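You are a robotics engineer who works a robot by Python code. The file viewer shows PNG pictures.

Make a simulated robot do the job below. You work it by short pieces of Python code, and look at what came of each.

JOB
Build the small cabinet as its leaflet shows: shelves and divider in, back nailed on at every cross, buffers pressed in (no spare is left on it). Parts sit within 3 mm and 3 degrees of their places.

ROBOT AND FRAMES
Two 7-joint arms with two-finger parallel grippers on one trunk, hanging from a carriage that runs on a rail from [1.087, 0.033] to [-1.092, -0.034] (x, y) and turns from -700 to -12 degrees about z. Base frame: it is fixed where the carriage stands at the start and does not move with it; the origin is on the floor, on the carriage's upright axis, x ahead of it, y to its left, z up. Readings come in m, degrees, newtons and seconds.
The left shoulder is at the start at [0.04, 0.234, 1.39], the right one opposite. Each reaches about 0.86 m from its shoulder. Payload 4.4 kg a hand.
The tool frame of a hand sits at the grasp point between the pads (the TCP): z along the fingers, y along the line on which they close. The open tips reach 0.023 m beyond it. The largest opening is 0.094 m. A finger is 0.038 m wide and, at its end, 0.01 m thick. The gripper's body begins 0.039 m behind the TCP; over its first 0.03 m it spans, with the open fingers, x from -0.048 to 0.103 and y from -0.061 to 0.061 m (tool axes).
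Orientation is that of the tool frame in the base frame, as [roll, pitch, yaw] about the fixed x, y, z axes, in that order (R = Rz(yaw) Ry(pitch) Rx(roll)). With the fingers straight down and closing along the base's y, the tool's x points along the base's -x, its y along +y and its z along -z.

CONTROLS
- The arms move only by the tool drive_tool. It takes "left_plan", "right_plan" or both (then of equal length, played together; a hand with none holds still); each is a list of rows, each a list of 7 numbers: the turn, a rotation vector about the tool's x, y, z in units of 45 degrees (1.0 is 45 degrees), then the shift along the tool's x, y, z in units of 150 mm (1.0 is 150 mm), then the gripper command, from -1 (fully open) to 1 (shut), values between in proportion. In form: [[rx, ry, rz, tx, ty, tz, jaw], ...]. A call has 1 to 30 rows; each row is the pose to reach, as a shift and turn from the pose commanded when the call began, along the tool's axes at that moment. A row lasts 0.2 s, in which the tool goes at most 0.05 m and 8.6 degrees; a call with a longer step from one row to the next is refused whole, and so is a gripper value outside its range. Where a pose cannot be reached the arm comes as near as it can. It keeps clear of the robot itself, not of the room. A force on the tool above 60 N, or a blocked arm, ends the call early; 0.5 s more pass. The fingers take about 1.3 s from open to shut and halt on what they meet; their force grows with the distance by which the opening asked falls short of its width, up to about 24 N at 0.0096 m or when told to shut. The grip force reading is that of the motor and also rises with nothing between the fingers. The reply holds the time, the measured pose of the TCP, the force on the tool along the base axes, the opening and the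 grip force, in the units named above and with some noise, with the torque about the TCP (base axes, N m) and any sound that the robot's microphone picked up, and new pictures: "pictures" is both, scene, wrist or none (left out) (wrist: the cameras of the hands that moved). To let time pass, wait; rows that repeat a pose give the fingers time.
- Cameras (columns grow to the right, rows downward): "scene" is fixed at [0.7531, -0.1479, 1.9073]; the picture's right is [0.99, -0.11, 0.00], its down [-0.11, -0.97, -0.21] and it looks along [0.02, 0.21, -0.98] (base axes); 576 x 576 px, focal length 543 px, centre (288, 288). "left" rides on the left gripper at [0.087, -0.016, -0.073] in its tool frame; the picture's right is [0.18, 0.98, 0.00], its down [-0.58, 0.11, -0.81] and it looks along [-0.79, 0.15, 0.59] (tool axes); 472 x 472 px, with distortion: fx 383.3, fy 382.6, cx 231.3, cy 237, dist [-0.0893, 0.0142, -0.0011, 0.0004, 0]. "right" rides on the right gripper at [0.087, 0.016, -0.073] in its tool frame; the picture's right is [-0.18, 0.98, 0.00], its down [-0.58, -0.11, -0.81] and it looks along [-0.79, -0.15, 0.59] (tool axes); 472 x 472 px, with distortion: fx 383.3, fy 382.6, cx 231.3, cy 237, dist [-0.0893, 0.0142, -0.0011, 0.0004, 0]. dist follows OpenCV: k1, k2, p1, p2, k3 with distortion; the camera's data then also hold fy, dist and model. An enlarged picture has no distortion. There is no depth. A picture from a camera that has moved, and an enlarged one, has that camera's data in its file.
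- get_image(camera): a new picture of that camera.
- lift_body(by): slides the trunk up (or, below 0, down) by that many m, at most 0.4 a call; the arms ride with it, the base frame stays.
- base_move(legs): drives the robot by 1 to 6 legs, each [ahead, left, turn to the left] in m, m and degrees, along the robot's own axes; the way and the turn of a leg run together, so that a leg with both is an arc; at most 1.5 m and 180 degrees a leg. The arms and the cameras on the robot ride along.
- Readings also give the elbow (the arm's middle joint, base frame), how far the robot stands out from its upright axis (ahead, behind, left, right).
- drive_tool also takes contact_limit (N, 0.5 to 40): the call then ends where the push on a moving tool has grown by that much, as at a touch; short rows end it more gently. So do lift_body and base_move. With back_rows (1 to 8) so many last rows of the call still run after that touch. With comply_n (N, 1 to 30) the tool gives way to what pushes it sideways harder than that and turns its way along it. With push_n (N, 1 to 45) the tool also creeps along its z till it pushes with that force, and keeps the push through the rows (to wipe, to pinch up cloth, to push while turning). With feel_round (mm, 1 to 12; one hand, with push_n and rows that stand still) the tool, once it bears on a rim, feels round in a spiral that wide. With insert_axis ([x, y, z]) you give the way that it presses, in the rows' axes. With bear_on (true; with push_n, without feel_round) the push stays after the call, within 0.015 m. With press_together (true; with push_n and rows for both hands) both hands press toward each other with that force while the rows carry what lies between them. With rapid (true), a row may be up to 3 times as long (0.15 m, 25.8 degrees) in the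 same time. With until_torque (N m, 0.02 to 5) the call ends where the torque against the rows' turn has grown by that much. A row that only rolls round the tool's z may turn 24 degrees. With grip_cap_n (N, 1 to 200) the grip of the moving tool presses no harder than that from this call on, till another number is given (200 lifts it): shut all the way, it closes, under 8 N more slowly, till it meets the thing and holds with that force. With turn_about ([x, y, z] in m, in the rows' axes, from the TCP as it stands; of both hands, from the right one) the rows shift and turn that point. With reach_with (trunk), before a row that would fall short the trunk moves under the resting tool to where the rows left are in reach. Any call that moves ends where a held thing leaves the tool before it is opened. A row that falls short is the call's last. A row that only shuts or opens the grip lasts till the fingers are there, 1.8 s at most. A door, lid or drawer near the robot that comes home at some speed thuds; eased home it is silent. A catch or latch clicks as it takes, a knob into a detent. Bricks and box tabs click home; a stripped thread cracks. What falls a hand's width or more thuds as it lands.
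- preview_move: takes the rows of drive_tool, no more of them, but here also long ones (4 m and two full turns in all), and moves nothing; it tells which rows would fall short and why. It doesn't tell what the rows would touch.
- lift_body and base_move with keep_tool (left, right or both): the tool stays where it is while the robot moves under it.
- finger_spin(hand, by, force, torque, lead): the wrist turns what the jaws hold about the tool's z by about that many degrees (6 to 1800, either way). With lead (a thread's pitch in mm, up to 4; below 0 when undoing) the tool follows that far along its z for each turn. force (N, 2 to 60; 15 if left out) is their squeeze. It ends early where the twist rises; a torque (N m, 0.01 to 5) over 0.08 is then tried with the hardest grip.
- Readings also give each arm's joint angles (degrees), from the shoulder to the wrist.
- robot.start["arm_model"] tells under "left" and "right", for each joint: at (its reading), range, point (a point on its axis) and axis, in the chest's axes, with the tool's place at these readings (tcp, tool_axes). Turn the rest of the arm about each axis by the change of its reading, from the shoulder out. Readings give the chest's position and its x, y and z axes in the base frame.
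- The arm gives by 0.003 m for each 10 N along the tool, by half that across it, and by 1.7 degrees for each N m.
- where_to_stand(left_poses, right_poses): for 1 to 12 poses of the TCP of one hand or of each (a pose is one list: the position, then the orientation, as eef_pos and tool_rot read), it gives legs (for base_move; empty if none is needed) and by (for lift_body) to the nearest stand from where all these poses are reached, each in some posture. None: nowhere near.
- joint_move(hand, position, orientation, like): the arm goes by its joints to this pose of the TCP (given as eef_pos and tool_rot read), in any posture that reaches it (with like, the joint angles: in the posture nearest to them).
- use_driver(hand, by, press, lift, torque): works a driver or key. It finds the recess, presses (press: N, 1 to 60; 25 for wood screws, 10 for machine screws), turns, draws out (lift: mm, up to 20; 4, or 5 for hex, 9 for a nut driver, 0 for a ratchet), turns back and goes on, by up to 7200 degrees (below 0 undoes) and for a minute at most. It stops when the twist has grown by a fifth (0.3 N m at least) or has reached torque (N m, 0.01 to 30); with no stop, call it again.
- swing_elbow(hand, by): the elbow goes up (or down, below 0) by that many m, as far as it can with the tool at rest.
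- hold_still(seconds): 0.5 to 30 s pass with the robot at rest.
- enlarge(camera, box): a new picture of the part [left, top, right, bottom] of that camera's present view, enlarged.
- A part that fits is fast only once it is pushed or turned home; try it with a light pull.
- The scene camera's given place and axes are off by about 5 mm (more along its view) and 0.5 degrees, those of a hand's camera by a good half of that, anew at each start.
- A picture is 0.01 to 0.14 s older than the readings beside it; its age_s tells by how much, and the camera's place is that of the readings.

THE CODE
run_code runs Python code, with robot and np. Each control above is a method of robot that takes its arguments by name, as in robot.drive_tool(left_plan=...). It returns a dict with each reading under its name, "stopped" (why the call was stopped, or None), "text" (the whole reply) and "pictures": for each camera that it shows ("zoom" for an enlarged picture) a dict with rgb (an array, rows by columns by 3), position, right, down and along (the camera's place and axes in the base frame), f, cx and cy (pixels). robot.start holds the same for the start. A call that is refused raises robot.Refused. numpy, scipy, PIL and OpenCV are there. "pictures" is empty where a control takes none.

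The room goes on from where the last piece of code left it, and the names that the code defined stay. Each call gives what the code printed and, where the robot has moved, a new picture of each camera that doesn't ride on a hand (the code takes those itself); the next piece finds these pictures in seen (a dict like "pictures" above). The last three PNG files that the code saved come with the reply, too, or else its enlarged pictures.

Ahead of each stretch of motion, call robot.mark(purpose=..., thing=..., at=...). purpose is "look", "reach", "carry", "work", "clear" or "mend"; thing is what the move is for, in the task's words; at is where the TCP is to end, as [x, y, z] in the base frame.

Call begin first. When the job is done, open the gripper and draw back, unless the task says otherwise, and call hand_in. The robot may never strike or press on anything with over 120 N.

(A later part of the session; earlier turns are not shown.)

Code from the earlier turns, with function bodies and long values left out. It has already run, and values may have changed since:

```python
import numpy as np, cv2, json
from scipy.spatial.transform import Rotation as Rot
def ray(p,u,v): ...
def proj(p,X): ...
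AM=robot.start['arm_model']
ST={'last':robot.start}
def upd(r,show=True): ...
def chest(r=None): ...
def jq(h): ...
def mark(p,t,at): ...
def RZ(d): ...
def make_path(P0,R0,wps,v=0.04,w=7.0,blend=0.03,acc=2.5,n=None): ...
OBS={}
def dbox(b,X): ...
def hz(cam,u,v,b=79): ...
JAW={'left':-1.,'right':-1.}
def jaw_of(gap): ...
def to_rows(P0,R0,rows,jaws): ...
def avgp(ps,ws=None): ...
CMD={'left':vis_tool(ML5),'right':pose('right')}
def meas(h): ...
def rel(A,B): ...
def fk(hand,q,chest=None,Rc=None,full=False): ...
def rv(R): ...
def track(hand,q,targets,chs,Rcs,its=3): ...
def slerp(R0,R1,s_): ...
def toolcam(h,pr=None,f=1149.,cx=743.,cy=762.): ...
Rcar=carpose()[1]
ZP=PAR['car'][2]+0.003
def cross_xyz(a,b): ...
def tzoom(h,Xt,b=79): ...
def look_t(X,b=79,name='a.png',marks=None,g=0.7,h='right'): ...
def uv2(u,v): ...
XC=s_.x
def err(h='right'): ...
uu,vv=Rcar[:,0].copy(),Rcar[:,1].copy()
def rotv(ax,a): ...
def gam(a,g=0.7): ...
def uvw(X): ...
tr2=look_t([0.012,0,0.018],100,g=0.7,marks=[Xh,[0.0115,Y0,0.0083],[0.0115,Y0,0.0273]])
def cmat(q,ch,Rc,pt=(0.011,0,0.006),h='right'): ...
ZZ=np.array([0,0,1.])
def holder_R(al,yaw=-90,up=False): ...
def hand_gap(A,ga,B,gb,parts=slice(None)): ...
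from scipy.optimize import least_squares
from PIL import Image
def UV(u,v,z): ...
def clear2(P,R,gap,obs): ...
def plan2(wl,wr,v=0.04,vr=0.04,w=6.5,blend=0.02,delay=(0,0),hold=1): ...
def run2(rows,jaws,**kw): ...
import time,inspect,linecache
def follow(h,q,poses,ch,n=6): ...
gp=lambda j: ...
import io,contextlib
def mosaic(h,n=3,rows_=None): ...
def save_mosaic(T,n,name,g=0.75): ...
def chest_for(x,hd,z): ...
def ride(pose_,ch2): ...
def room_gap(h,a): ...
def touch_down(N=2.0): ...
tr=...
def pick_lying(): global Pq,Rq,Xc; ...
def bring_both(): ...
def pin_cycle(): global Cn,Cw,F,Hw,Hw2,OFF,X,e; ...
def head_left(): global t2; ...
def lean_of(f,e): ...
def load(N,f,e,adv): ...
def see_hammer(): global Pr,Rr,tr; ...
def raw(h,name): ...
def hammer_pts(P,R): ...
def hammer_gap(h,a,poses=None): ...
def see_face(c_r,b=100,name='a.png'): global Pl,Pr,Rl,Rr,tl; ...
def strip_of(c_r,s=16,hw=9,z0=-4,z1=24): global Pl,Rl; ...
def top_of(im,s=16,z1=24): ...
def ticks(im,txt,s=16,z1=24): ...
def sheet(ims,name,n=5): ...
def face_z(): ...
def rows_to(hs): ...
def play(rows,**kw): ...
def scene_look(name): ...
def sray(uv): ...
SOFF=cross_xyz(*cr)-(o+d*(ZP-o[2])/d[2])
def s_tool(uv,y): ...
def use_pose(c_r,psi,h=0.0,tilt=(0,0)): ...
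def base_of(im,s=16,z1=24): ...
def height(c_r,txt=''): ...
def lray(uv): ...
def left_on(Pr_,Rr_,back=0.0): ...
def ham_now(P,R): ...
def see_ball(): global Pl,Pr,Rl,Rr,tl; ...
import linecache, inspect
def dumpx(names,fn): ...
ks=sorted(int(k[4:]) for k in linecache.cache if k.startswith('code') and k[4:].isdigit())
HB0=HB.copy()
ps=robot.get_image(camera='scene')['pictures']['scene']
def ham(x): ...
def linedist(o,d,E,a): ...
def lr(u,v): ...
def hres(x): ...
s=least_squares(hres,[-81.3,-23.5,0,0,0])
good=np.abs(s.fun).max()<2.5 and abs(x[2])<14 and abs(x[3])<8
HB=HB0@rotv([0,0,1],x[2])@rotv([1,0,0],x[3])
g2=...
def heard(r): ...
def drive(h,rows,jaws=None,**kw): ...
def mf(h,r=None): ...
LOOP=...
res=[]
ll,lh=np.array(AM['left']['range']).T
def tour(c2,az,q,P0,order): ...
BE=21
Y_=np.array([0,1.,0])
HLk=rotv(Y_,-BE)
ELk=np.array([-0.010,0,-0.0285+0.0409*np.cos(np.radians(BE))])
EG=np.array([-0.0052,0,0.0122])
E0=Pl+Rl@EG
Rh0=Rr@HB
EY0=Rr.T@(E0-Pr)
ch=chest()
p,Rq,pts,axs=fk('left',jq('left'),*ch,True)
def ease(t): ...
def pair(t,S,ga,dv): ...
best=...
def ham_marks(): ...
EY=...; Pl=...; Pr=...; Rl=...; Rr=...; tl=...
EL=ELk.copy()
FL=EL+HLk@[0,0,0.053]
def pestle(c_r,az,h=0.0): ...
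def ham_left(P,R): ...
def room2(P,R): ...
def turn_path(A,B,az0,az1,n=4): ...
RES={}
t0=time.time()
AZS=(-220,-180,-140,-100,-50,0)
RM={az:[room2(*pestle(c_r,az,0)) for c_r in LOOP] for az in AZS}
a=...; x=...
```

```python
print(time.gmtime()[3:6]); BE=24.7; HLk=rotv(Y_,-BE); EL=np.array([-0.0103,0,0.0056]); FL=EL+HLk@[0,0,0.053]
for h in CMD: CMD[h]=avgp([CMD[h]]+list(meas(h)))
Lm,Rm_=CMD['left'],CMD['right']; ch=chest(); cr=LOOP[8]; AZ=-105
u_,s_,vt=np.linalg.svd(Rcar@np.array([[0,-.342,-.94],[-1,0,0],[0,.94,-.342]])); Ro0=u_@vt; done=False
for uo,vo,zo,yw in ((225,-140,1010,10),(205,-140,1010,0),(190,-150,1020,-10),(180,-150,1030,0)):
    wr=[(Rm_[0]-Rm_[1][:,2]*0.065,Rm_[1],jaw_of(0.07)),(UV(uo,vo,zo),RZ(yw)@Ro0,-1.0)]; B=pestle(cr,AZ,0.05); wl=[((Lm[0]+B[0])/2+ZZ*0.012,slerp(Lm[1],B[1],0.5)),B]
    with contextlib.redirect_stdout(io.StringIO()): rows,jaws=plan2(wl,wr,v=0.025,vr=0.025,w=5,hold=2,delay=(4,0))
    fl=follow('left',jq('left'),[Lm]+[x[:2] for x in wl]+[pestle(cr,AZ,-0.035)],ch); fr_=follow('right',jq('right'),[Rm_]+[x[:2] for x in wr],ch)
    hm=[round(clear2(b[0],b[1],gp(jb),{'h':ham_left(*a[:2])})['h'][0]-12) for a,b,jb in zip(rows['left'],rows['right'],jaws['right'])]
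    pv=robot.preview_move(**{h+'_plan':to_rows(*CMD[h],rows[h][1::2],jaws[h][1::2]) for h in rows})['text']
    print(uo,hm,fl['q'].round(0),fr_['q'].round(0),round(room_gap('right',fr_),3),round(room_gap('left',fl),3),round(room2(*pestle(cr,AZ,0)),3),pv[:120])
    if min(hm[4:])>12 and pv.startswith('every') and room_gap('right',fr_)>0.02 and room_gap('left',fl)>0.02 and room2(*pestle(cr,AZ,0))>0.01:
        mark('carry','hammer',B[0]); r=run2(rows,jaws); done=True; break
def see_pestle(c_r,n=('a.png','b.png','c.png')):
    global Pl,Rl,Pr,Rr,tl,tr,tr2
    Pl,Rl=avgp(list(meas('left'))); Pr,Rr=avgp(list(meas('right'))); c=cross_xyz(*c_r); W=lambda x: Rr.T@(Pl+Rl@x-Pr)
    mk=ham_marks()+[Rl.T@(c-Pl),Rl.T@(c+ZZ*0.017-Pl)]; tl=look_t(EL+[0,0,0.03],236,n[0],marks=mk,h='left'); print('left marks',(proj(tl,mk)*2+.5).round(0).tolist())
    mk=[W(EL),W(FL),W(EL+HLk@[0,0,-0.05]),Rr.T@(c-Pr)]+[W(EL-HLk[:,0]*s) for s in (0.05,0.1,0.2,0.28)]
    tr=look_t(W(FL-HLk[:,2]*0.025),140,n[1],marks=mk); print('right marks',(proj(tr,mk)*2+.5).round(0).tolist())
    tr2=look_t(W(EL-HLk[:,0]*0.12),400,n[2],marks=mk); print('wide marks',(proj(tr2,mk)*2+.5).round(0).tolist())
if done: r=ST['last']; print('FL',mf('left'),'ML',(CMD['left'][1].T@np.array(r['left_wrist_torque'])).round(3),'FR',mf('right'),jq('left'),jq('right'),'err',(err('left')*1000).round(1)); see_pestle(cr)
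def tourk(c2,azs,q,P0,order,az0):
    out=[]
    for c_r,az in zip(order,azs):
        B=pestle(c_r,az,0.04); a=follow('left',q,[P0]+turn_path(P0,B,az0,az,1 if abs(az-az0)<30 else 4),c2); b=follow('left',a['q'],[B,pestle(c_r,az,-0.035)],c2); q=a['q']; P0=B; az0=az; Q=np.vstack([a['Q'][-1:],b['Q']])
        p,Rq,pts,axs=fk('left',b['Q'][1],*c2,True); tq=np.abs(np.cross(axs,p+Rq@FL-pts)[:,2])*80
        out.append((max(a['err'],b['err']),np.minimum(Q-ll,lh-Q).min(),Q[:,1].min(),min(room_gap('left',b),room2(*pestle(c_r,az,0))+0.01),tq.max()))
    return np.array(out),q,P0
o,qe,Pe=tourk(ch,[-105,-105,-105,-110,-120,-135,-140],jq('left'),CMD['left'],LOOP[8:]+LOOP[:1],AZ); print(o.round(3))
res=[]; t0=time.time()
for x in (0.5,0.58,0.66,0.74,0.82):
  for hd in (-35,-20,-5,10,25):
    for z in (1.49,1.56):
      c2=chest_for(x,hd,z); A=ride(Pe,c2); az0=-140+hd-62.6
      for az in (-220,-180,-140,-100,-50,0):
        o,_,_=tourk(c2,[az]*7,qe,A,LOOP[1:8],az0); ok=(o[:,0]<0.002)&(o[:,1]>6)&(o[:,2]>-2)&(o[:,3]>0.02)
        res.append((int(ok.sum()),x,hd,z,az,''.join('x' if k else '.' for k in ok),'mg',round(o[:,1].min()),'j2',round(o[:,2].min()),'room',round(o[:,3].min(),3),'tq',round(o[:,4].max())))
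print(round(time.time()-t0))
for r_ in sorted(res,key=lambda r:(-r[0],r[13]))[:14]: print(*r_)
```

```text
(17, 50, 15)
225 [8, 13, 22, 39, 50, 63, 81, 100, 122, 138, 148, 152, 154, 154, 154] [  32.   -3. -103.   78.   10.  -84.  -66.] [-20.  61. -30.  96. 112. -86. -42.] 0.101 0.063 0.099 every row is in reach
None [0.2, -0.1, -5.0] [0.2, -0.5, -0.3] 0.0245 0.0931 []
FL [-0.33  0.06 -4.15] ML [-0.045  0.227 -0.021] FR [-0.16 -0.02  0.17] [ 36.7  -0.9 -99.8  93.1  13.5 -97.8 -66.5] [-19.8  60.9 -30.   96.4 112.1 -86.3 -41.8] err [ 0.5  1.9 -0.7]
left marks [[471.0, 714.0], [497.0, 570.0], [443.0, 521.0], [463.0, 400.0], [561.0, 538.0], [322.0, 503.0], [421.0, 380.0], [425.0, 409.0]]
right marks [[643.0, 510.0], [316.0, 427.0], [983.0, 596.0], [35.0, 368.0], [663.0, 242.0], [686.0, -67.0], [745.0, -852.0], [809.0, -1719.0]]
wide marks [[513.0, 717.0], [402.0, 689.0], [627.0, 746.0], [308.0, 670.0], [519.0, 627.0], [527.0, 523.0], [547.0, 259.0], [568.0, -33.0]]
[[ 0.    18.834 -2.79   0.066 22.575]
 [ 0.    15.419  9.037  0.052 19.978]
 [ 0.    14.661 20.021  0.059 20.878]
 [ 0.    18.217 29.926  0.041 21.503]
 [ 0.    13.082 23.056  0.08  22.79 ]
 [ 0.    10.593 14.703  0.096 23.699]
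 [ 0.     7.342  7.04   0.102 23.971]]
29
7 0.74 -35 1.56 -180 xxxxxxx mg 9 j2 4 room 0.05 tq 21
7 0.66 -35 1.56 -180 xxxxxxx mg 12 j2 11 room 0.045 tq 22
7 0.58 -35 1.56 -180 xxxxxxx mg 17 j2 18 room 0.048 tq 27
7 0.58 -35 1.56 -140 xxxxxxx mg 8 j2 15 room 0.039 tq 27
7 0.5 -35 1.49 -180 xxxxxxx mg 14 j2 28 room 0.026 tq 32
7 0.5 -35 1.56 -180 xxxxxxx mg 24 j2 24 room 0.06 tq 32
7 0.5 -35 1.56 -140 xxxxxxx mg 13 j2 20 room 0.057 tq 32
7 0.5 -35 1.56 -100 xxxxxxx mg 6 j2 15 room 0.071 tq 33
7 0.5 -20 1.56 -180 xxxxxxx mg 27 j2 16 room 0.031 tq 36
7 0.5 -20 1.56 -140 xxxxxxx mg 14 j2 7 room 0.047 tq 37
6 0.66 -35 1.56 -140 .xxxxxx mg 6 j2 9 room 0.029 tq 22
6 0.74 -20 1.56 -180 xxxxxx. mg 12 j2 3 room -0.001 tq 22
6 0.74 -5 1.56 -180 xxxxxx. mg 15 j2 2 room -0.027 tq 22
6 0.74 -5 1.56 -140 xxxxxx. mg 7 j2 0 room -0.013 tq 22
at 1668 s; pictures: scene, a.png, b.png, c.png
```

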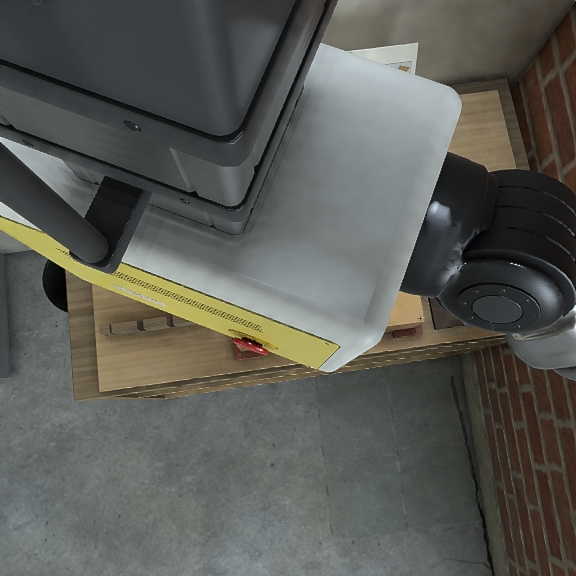

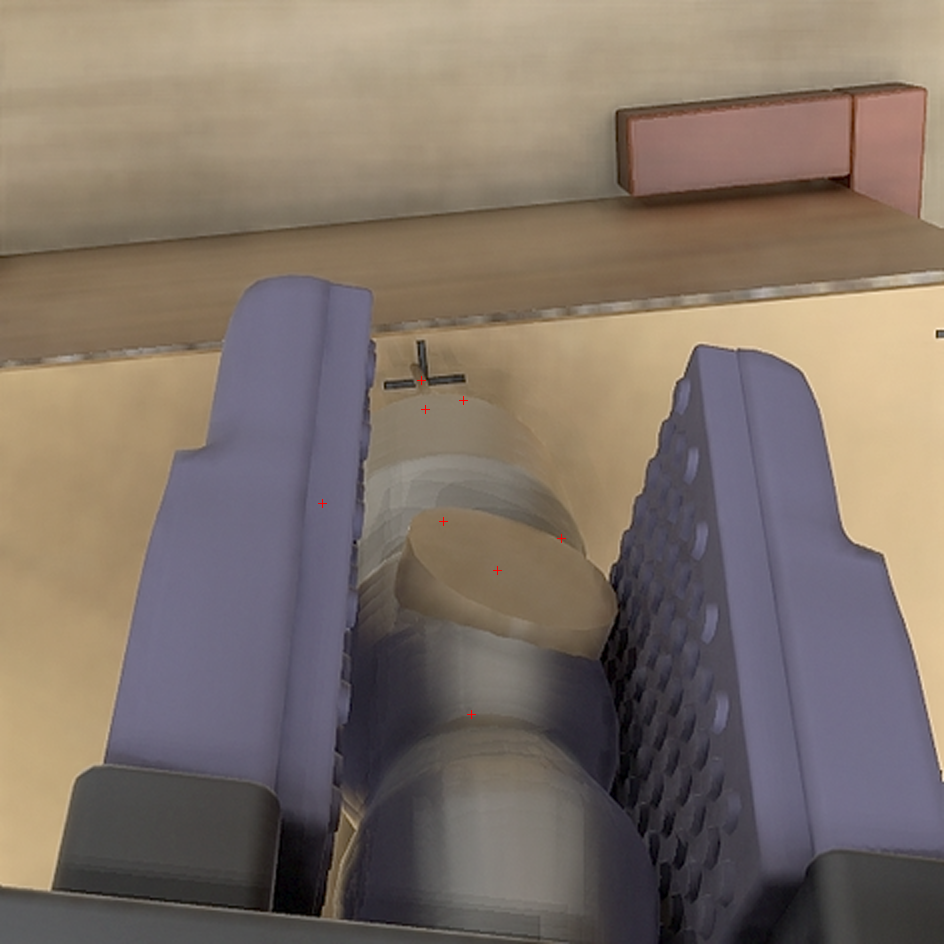

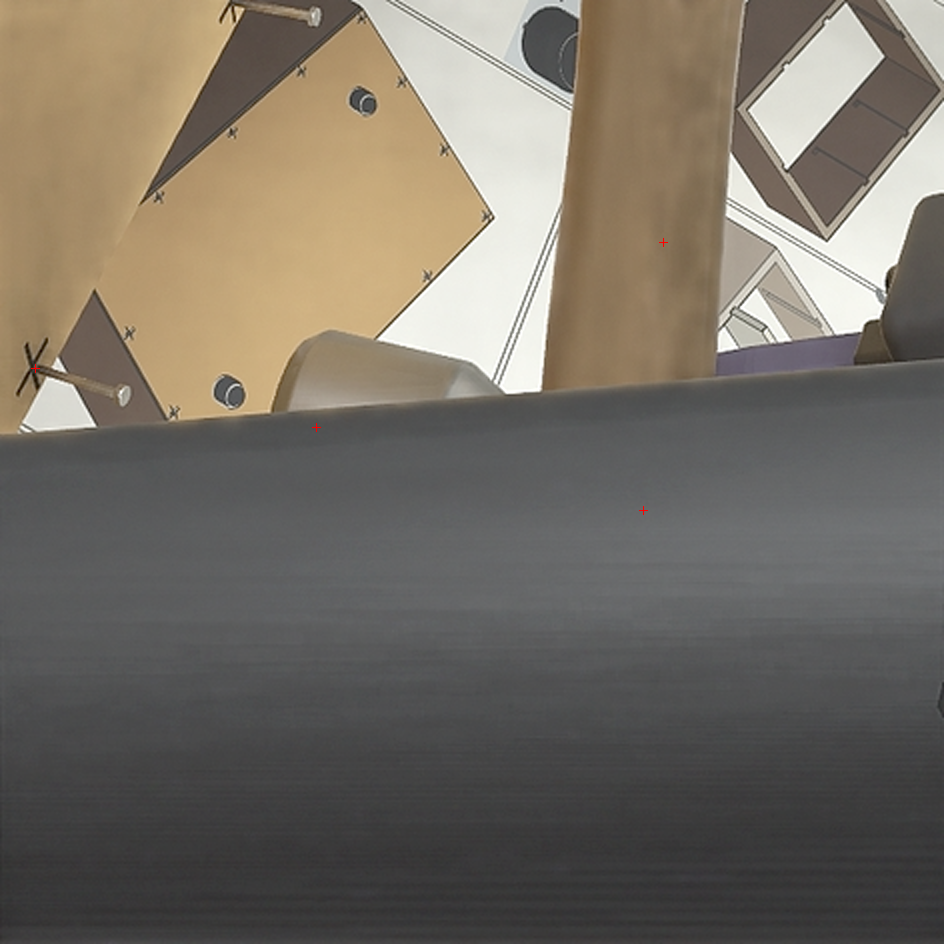

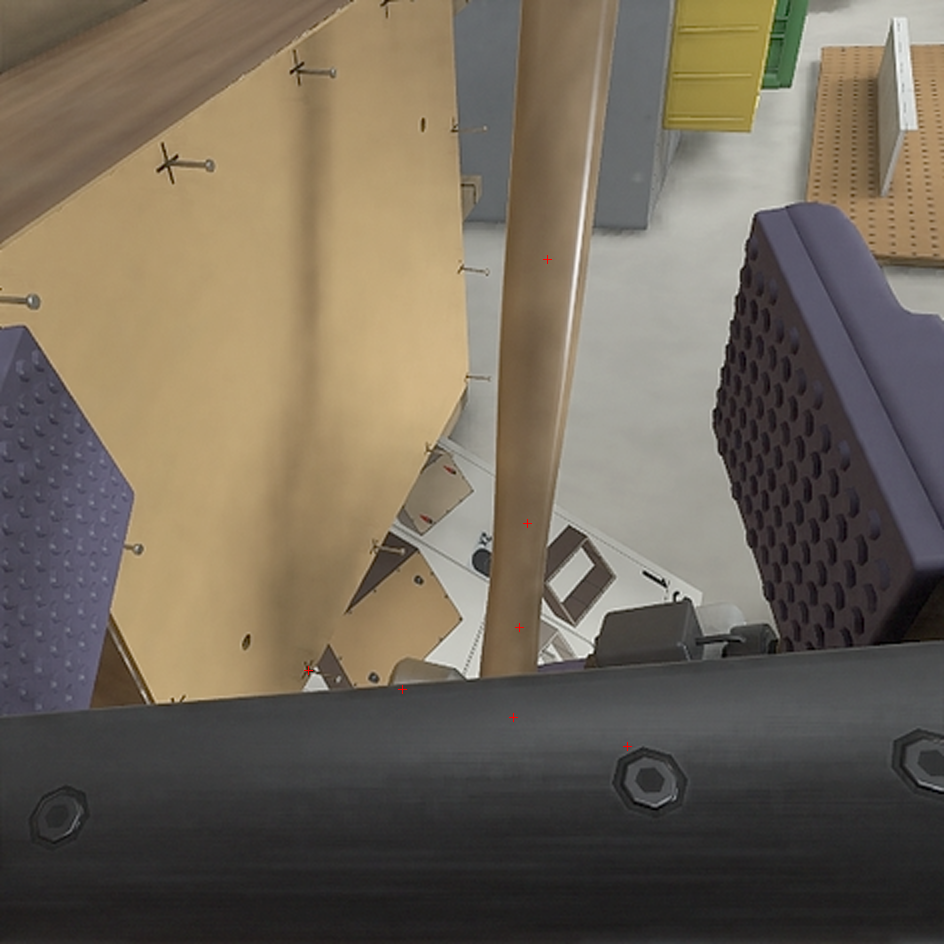

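```python
print(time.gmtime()[3:6]); EL=np.array([-0.012,0,0.008]); FL=EL+HLk@[0,0,0.053]
def give(q,ch,Xt,F):
    p,Rq,pts,axs=fk('left',q,*ch,True); X=p+Rq@Xt; e=np.exp(XC); cq=np.array([e[0],e[0],e[1],e[1],e[2],e[2],e[2]])
    dq=cq*(np.cross(axs,X-pts)@F); top=np.array([ch[0][0],ch[0][1],2.1]); w5=e[5]*np.cross(X-top,F)
    return np.cross(axs,p-pts).T@dq+e[3]*F+np.cross(w5,p-top),axs.T@dq+e[4]*np.cross(X-p,F)+w5
RES0,RESK=77.0,2.0
def aim_table(c_r,az,h0,Fa,q):
    ch=chest(); q=track('left',q,[pestle(c_r,az,0.02),pestle(c_r,az,0.004)],[ch[0]]*2,[ch[1]]*2)[-1][0]; dp,dth=give(q,ch,FL+HLk@[0.005,0,0],ZZ*1.0)
    hf=float(np.clip((RES0-Fa)/RESK,0,h0)); st=[(h0+40,0),(h0,0),(h0-1e-3,min(Fa-0.01,RES0-RESK*h0)),(hf-2e-3,min(Fa-0.005,RES0-RESK*hf)),(hf-3e-3,Fa)]
    def cmd(h,F): P,R=pestle(c_r,az,h*0.001); return P-dp*F,Rot.from_rotvec(-dth*F).as_matrix()@R
    Cz=float((dp+np.cross(dth,pestle(c_r,az)[1]@(FL+HLk@[0.005,0,0])))[2]*1000); S=np.array([h-Cz*F for h,F in st]); H,F=np.array(st).T
    return (lambda s: cmd(np.interp(-s,-S,H),np.interp(-s,-S,F))),S[-1],Cz,dp*1000,np.degrees(dth)
def press_rows(c_r,az,h0,Fa,q,s0,last=12.0):
    f,se,Cz,dp,dth=aim_table(c_r,az,h0,Fa,q); D=s0-(se+2*last); n=max(1,int(np.ceil(D/17))); ss=[s0-D*(i+1)/n for i in range(n)]+[se+last,se]
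    return [f(s) for s in ss],ss,Cz,dp,dth,f
def face_now(c_r):
    P,R=avgp(list(meas('left'))); Rh=R@HLk; return Rcar.T@(P+R@FL+Rh[:,0]*0.005-cross_xyz(*c_r))*1000,np.degrees(Rcar.T@np.cross(-ZZ,Rh[:,2]))[:2]
def strip_h(c_r,h='right',s=16,hw=9,z0=-4,z1=24):
    P,R=avgp(list(meas(h))); c=cross_xyz(*c_r); c[2]=ZP; t=tzoom(h,R.T@(c+ZZ*0.01-P),79); o=P+R@t['position']; a=np.cross(c-o,ZZ); a/=np.linalg.norm(a)
    A,Z=np.meshgrid(np.arange(-hw,hw,1/s),np.arange(z1,z0,-1/s)); Xw=c+(A.reshape(-1,1)*a+Z.reshape(-1,1)*ZZ)*0.001; p=proj(t,(Xw-P)@R).reshape(A.shape+(2,)).astype(np.float32)
    return cv2.remap(t['rgb'],p[...,0],p[...,1],cv2.INTER_CUBIC)
ims=[ticks(strip_h(cr),'before')]; x,tl_=face_now(cr); print('face',x.round(1),tl_.round(1))
P,R=CMD['left']; s0=(P+R@FL-cross_xyz(*cr))[2]*1000; rows,ss,Cz,dp,dth,f=press_rows(cr,AZ,17.5,72,jq('left'),s0); print(np.round(ss,1),'Cz',round(Cz,3),(Rcar.T@dp*72).round(1),(Rcar.T@dth*72).round(1))
rows+=[rows[-1],f(ss[-1]+12),f(ss[-1]+30),f(22),f(36)]
pv=robot.preview_move(left_plan=to_rows(*CMD['left'],rows,[1.0]*len(rows)))['text']; print(pv[:200])
if pv.startswith('every'):
    mark('work','nail',pestle(cr,AZ)[0]); t0=ST['last']['time_s']; r=drive('left',rows); print(r['stopped'],'|',r['stops so far'],heard(r),round(r['time_s']-t0,2),r['left_contact_force'],r['left_finger_gap'],r['left_wrist_torque'])
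    x,tl_=face_now(cr); print('face',x.round(1),tl_.round(1)); ims.append(ticks(strip_h(cr),'after')); see_pestle(cr,('a0.png','b0.png','c0.png'))
    if x[2]<30:
        mark('clear','nail',pestle(cr,AZ,0.036)[0]); P,R=CMD['left']; B=pestle(cr,AZ,0.036); r=drive('left',[(P+ZZ*(B[0]-P)[2]*0.3,R),((P*0.25+B[0]*0.75),slerp(R,B[1],0.7)),B,B]); print(r['stopped'],mf('left'))
    ims.append(ticks(strip_h(cr),'lifted')); see_pestle(cr,('a.png','b.png','c1.png')); sheet(ims,'c.png',3); Image.open('a.png').save('a1.png'); Image.open('b.png').save('b1.png')
```

```text
(17, 52, 15)
face [ 1.6 -0.5 47.9] [0.2 0.1]
[ 34.2  21.3   8.4  -4.5 -16.5 -28.5] Cz 0.431 [12.2  5.  31.1] [ 1.6 -1.9 -0.2]
every row is in reach
stopped in row 7 (left hand): the force on the tool passed its limit at 68 N (the readings are from after the stop); the commanded pose is now the measured one | 2, the hardest at 90 N [] 1.8 [1.8, 0.5, -4.8] 0.0246 [0.17, -0.07, -0.01]
face [-6.4 -6.4  2.7] [-0.7  0.8]
left marks [[472.0, 709.0], [498.0, 568.0], [445.0, 522.0], [465.0, 403.0], [562.0, 538.0], [326.0, 504.0], [499.0, 417.0], [509.0, 459.0]]
right marks [[639.0, 511.0], [335.0, 429.0], [952.0, 594.0], [312.0, 503.0], [644.0, 245.0], [651.0, -59.0], [668.0, -827.0], [687.0, -1666.0]]
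wide marks [[462.0, 697.0], [360.0, 670.0], [566.0, 725.0], [352.0, 694.0], [464.0, 608.0], [466.0, 506.0], [472.0, 249.0], [478.0, -31.0]]
None [ 0.2 -1.1 -4.7]
left marks [[472.0, 709.0], [498.0, 568.0], [445.0, 522.0], [465.0, 403.0], [562.0, 538.0], [326.0, 504.0], [437.0, 401.0], [442.0, 433.0]]
right marks [[642.0, 506.0], [321.0, 424.0], [974.0, 591.0], [110.0, 393.0], [658.0, 240.0], [676.0, -67.0], [721.0, -844.0], [771.0, -1696.0]]
wide marks [[487.0, 716.0], [379.0, 689.0], [599.0, 745.0], [308.0, 678.0], [492.0, 627.0], [498.0, 524.0], [514.0, 263.0], [530.0, -23.0]]
at 1671 s; hardest force stop 68 N; pictures: scene, c.png, a1.png, b1.png
```

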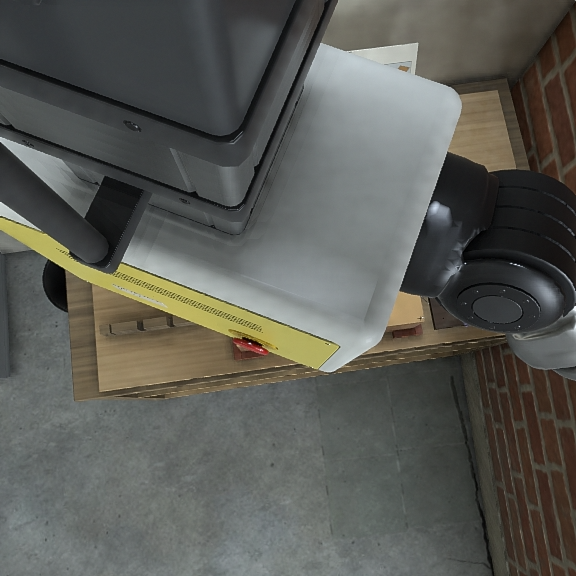

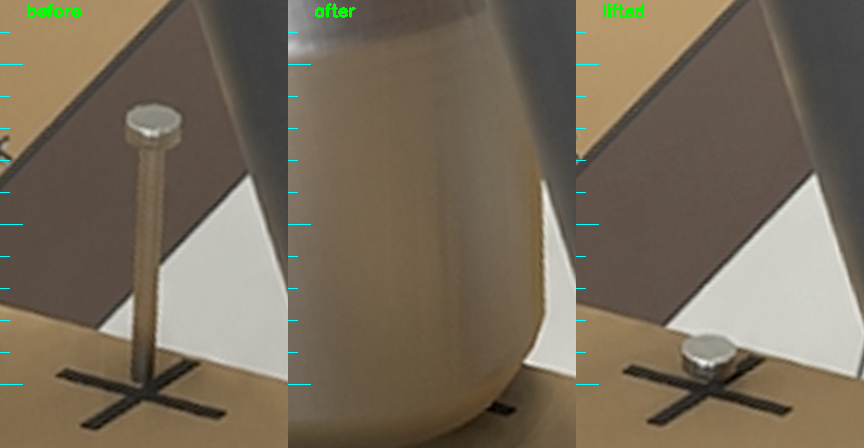

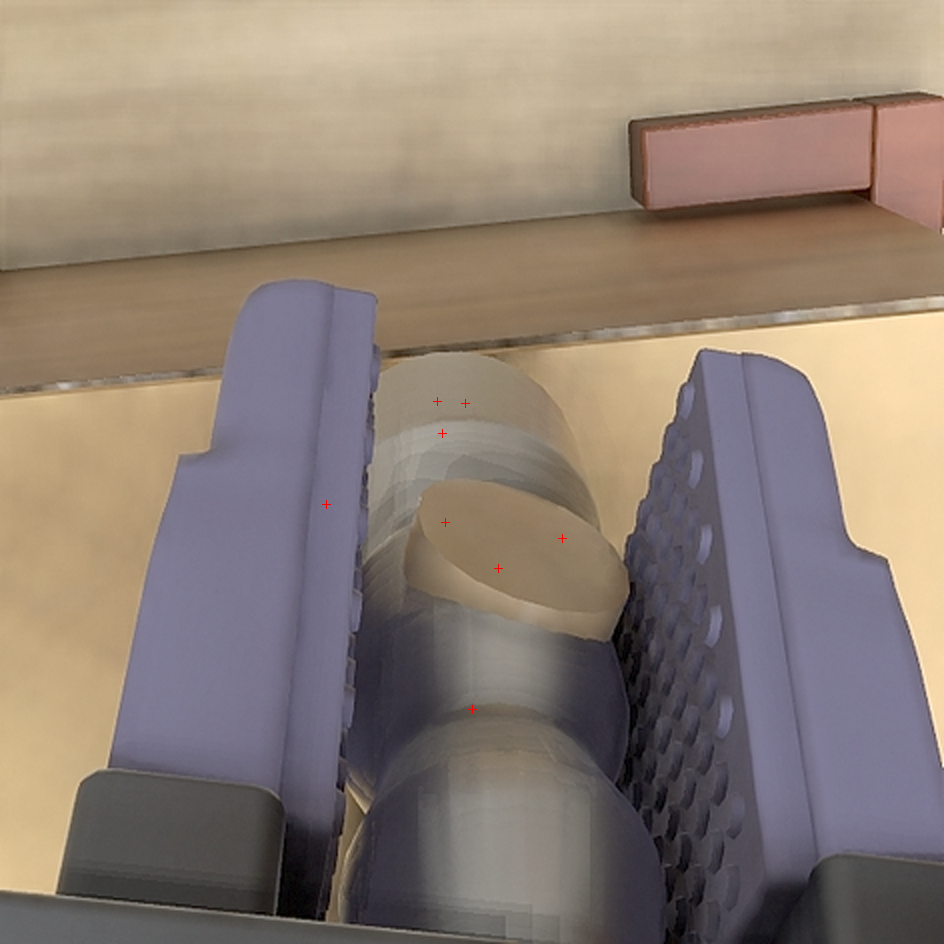

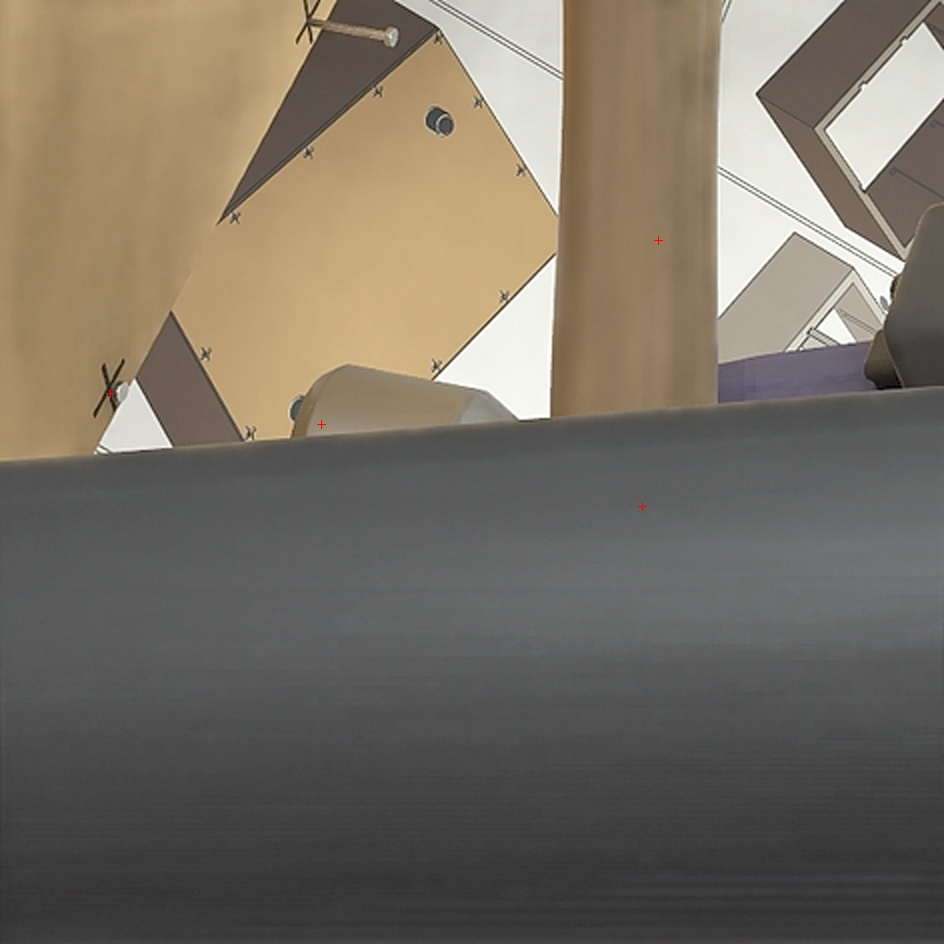

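```python
print(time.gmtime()[3:6]); BALL=np.array([0.0051,0,-0.0292]); NE=-0.001; import re
def set_beta(b):
    global BE,HLk,EL,FL
    BE=b; HLk=rotv(Y_,-b); EL=BALL+HLk[:,2]*0.0409; FL=EL+HLk[:,2]*0.053+[0,0.001,0]
set_beta(21.2)
def pestle(c_r,az,h=0.0):
    Rh=holder_R(0,-90+az); R=Rh@HLk.T; return cross_xyz(*c_r)+ZZ*h-Rh[:,0]*NE-R@FL,R
def face_now(c_r):
    P,R=avgp(list(meas('left'))); Rh=R@HLk; return Rcar.T@(P+R@FL+Rh[:,0]*NE-cross_xyz(*c_r))*1000,np.degrees(Rcar.T@np.cross(-ZZ,Rh[:,2]))[:2]
def aim_table(c_r,az,h0,Fa,q,off):
    ch=chest(); q=track('left',q,[pestle(c_r,az,0.02),pestle(c_r,az,0.004)],[ch[0]]*2,[ch[1]]*2)[-1][0]; Xt=FL+HLk[:,0]*NE; dp,dth=give(q,ch,Xt,ZZ*1.0)
    hf=float(np.clip((RES0-Fa)/RESK,0,h0)); st=[(h0+40,0),(h0,0),(h0-1e-3,min(Fa-0.01,RES0-RESK*h0)),(hf-2e-3,min(Fa-0.005,RES0-RESK*hf)),(hf-3e-3,Fa)]
    df=dp+np.cross(dth,pestle(c_r,az)[1]@Xt); Cz=float(df[2]*1000); S=np.array([h-Cz*F for h,F in st]); H,F=np.array(st).T
    def cmd(s):
        h,f=np.interp(-s,-S,H),np.interp(-s,-S,F); g=float(np.interp(s,[-28,2],[1.0,0.65])); P,R=pestle(c_r,az,h*0.001); R2=Rot.from_rotvec(-dth*f).as_matrix()@R
        return P+R@Xt-df*f*[g,g,1]+off-R2@Xt,R2
    return cmd,S[-1],Cz,df*1000
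def grip_pic(): return hz('left',236,190,236)['rgb']
def gmag(a): g=cv2.GaussianBlur(np.log(a.astype(np.float32)+20),(0,0),1.2); return np.sqrt(np.minimum(np.hypot(cv2.Sobel(g,cv2.CV_32F,1,0),cv2.Sobel(g,cv2.CV_32F,0,1)).sum(2),1.0))
GREF=grip_pic(); t_=hz('left',236,190,236); tc_=toolcam('left',f=t_['f'],cx=t_['cx'],cy=t_['cy']); EC=proj(tc_,[EL+HLk[:,0]*0.0135])[0].round().astype(int)+[10,0]; print('end at',EC)
def grip_shift(a):
    x,y=EC; T=gmag(GREF)[y-42:y+50,x-55:x+48]; cc=cv2.matchTemplate(gmag(a)[y-72:y+80,x-70:x+63],T,cv2.TM_CCOEFF_NORMED); v,u=np.unravel_index(cc.argmax(),cc.shape); return int(u-15),int(v-30),round(float(cc.max()),2)
def hop(c_r,az,h=0.034):
    P,R=CMD['left']; B=pestle(c_r,az,h); up=max(0,B[0][2]+0.002-P[2]); d=B[0]-P
    rows=make_path(P,R,([(P+ZZ*up*0.8+d*[0.05,0.05,0],R)] if up>0.01 else [])+[(P+ZZ*(up+0.003)+d*[0.35,0.35,0],slerp(R,B[1],0.4)),B],0.024,5,0.01,acc=1.8); rows+=[rows[-1]]
    mark('reach','nail',B[0]); return drive('left',rows)
PEAK={}; gims=[]
def press(c_r,az,h0,Fa,last=13.5):
    x,_=face_now(c_r); P,R=CMD['left']; xc=Rcar.T@(P+R@(FL+HLk[:,0]*NE)-cross_xyz(*c_r))*1000; off=-Rcar@np.clip(x-xc,-3,3)*[0.4,0.4,0]*0.001
    f,se,Cz,df=aim_table(c_r,az,h0,Fa,jq('left'),off); s0=xc[2]; D=s0-(se+2*last); n=max(1,int(np.ceil(D/16))); ss=[s0-D*(i+1)/n for i in range(n)]+[se+last,se]
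    rows=[f(s) for s in ss]; rows+=[rows[-1],f(se+12),f(se+30),f(h0+4)]
    pv=robot.preview_move(left_plan=to_rows(*CMD['left'],rows,[1.0]*len(rows)))['text']
    if not pv.startswith('every'): print(c_r,pv[:300]); return None
    mark('work','nail',pestle(c_r,az)[0]); r=drive('left',rows); m=re.search(r'row (\d+).* at (\d+) N',r['stopped'] or ''); pk=int(m.group(2)) if m else 0; x2,t2=face_now(c_r); PEAK.setdefault(c_r,[]).append(pk)
    print(c_r,'aim',Fa,'Cz',round(Cz,2),'lat',(Rcar.T@df*Fa)[:2].round(1),'hover',x.round(1),'| peak',pk,'row',m and m.group(1),'of',len(ss),'face',x2.round(1),t2.round(1),'F',r['left_contact_force'],heard(r),'' if m else r['stopped']); return pk
def check_grip():
    a=grip_pic(); s=grip_shift(a); b=21.2+s[1]/3.45; gims.append(cv2.putText(np.ascontiguousarray(gam(a)),'%.1f'%b,(10,30),0,0.9,(0,255,0),2)); print('   grip',s,'beta',round(b,1),ST['last']['left_finger_gap']); return b,s[2]
gims=[gam(GREF)]; ims=[]; seq=[(LOOP[9],-105,17.5),(LOOP[10],-105,17.5),(LOOP[11],-110,18.5)]; Fa=80; r=hop(*seq[0][:2])
for i in range(2):
    c_r,az,h0=seq[i]; pk=press(c_r,az,h0,Fa)
    if pk is None: break
    r=hop(*seq[i+1][:2]); cr=seq[i+1][0]; ims.append(ticks(strip_h(c_r),str(pk))); b,cc=check_grip()
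    if pk>88 or b<18.5 or b>28 or cc<0.4 or r['stopped']: break
    set_beta(b); Fa=84
sheet(ims,'c.png',len(ims)); sheet(gims,'a.png',len(gims)); raw('right','b.png'); print(jq('left'),ST['last']['stops so far'])
```

```text
(17, 55, 13)
end at [239 197]
(0.0, 0.1225) aim 80 Cz 0.4 lat [13.8  6.4] hover [ 0.2  2.3 35.6] | peak 63 row 6 of 5 face [-2.6 -5.5  5. ] [-0.5  0.4] F [-0.1, -1.8, -1.0] [] 
   grip (1, -3, 0.84) beta 20.3 0.0247
(-0.09, 0.1225) aim 84 Cz 0.38 lat [11.9  6.9] hover [ 0.3  3.4 33.4] | peak 63 row 6 of 5 face [-1.6 -1.3  2.2] [-0.1  0.7] F [-2.5, 0.2, -5.2] [] 
   grip (2, -7, 0.77) beta 19.2 0.0246
[  30.8   34.7 -112.7  125.9   -1.8  -92.7  -62.3] 4, the hardest at 90 N
at 1679 s; hardest force stop 63 N; pictures: scene, c.png, a.png, b.png
```

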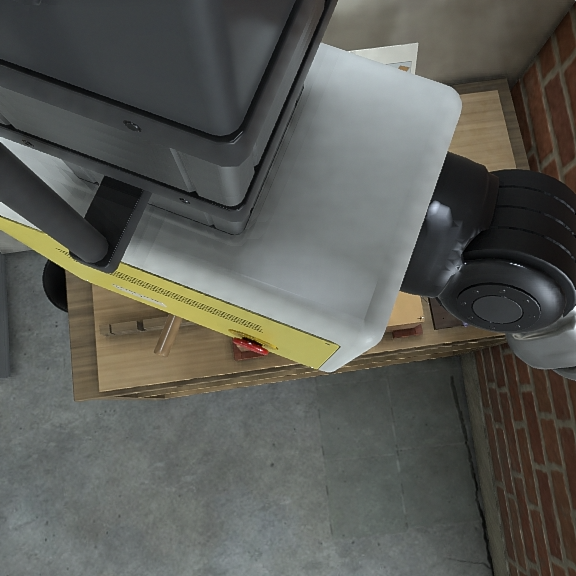

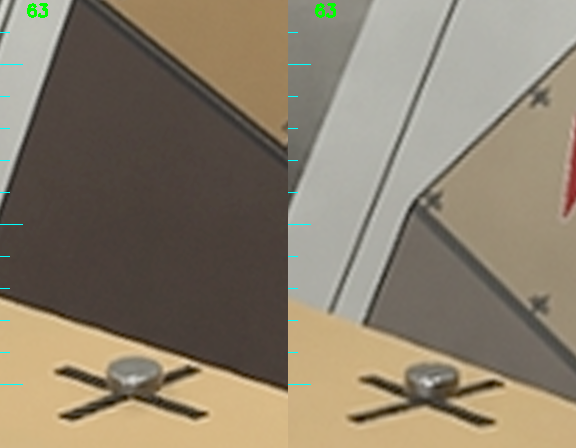

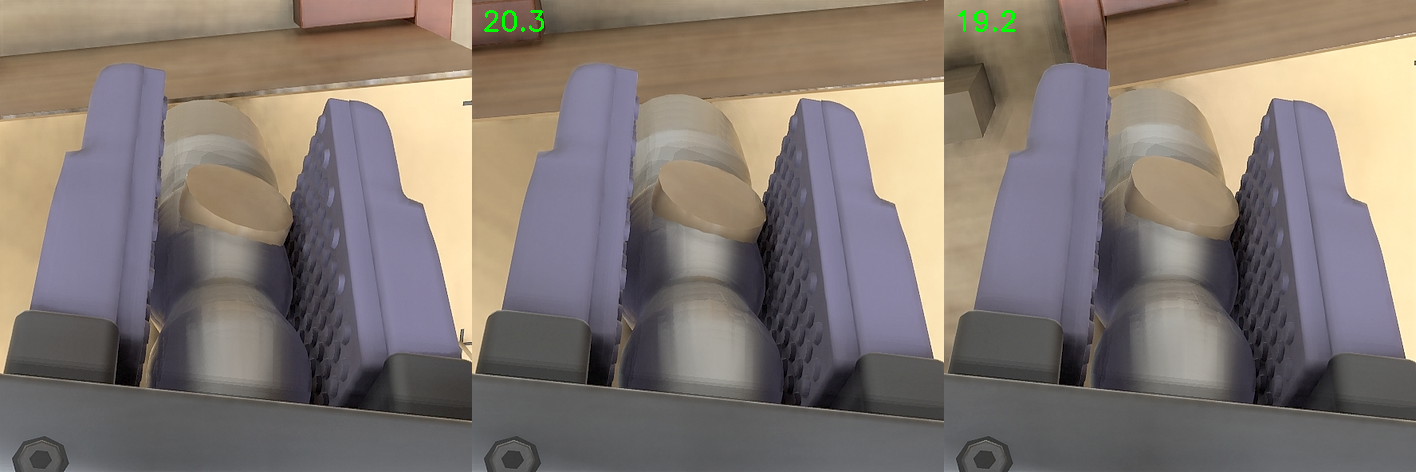

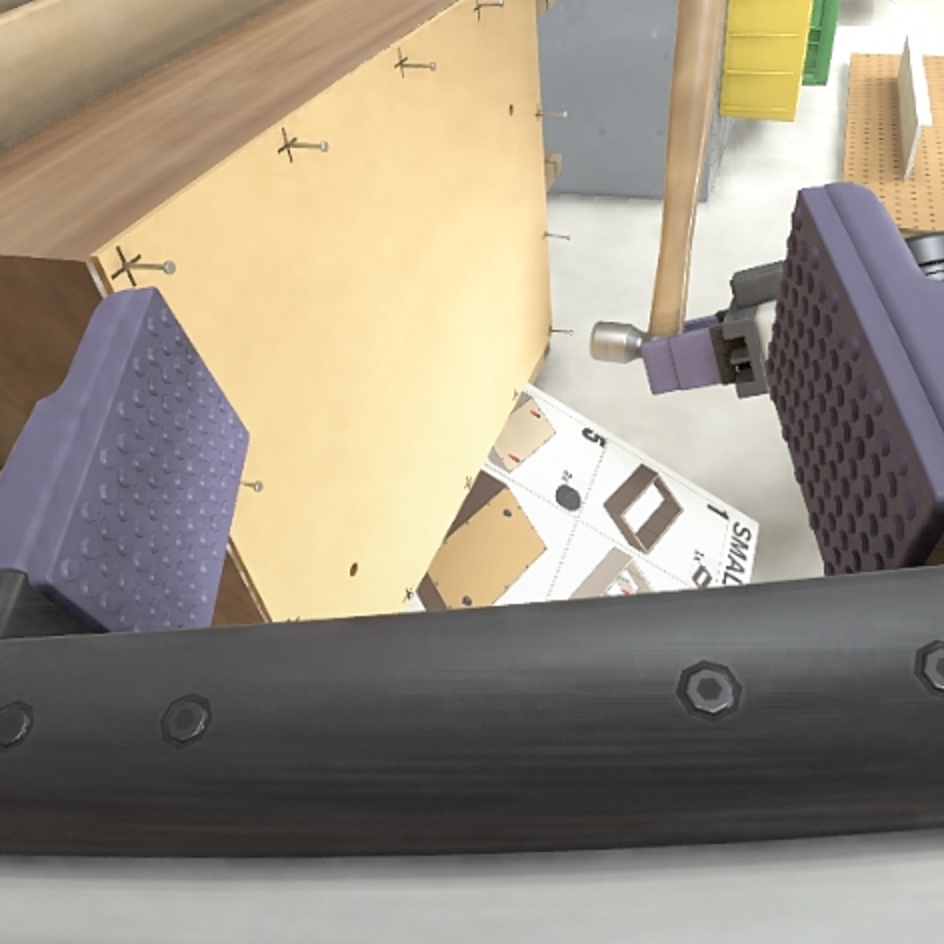

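```python
print(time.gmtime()[3:6]); NE=-0.002; BIAS=4.0
def aim_table(c_r,az,h0,Fa,q,off):
    ch=chest(); q=track('left',q,[pestle(c_r,az,0.02),pestle(c_r,az,0.004)],[ch[0]]*2,[ch[1]]*2)[-1][0]; Xt=FL+HLk[:,0]*NE; dp,dth=give(q,ch,Xt,ZZ*1.0)
    hf=float(np.clip((RES0-Fa)/RESK,0,h0)); st=[(h0+40,0),(h0,0),(h0-1e-3,min(Fa-0.01,RES0-RESK*h0)),(hf-2e-3,min(Fa-0.005,RES0-RESK*hf)),(hf-3e-3,Fa)]
    R=pestle(c_r,az)[1]; df=dp+np.cross(dth,R@Xt); Cz=float(df[2]*1000); S=np.array([h-Cz*F for h,F in st]); H,F=np.array(st).T; xh=R@HLk[:,0]
    def cmd(s):
        h,f=np.interp(-s,-S,H),np.interp(-s,-S,F); g=float(np.interp(s,[-28,2],[0.95,0.65])); P,R=pestle(c_r,az,h*0.001); f2=min(f,78); R2=Rot.from_rotvec(-dth*f2).as_matrix()@R
        return P+R@Xt-df*[g*f2,g*f2,f]+off+xh*BIAS*0.001*min(1,f/40)-R2@Xt,R2
    return cmd,S[-1],Cz,df*1000
def run_nails(seq,end,Fa=90,last=16,view='right'):
    global cr,BIAS,ims
    pre=[];post=[]
    for i,(c_r,az,h0) in enumerate(seq):
        BIAS=float(np.clip(3+0.7*(21.5-BE),0,6))
        if view: pre.append(ticks(strip_h(c_r,view,z1=22),str(c_r),z1=22))
        pk=press(c_r,az,h0,Fa,last)
        if pk is None: break
        nx=seq[i+1][:2] if i+1<len(seq) else end; r=hop(*nx); cr=nx[0]
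        if view: post.append(ticks(strip_h(c_r,view,z1=22),str(pk),z1=22))
        b,cc=check_grip(); DONE_N.append(c_r)
        if pk>90 or b<16.5 or b>27.5 or cc<0.4 or r['stopped']: print('halt'); break
        set_beta(b)
    if view and post: sheet(pre[:len(post)]+post,'c.png',len(post))
    sheet(gims[-4:],'a.png',2); print(jq('left'),ST['last']['stops so far'])
DONE_N=[LOOP[8],LOOP[9],LOOP[10]]; seq=[(LOOP[11],-110,18.5),(LOOP[12],-120,18.5),(LOOP[13],-130,19.3),(LOOP[0],-135,18.5)]; end=((-0.11,-0.09),-135,0.05)
o,_,_=tourk(chest(),[s[1] for s in seq],jq('left'),CMD['left'],[s[0] for s in seq],-110); print(o.round(3))
run_nails(seq,end); save_mosaic(mosaic('right',3,(0,1)),3,'b.png',0.9)
```

```text
(17, 56, 52)
[[ 0.    17.333 32.352  0.042 22.301]
 [ 0.    16.651 25.581  0.078 23.667]
 [ 0.    11.984 17.376  0.1   24.405]
 [ 0.     8.474  9.462  0.104 24.62 ]]
(-0.1725, 0.1225) aim 90 Cz 0.36 lat [10.6  6.3] hover [ 2.8  0.4 36.6] | peak 63 row 6 of 5 face [-0.1 -1.5  5.7] [-1.5  0.5] F [0.5, -0.6, -1.3] [] 
   grip (2, -8, 0.75) beta 18.9 0.0247
(-0.1725, 0.042) aim 90 Cz 0.36 lat [10.4  2.2] hover [ 0.  -0.5 29.6] | peak 64 row 6 of 5 face [-0.6 -1.1  2.2] [-1.   1.1] F [-0.7, -1.1, -5.0] [] 
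   grip (5, -4, 0.63) beta 20.0 0.0247
(-0.1725, -0.042) aim 90 Cz 0.36 lat [10.3 -1.7] hover [-1.4 -2.9 34.2] | peak 63 row 6 of 5 face [-1.1  0.4  2.8] [-0.2  0.5] F [-0.7, -0.1, -2.3] [] 
   grip (3, -7, 0.67) beta 19.2 0.0247
(-0.1725, -0.1225) aim 90 Cz 0.38 lat [10.7 -5. ] hover [ 1.9  2.4 34.9] | peak 64 row 6 of 5 face [ 0.4 -0.3  2.2] [-0.3  1.3] F [-0.6, 0.5, -2.7] [] 
   grip (3, -10, 0.66) beta 18.3 0.0247
[   8.1   11.5 -112.7  114.8  -16.7 -102.7  -86.8] 8, the hardest at 90 N
at 1693 s; hardest force stop 64 N; pictures: scene, c.png, a.png, b.png
```

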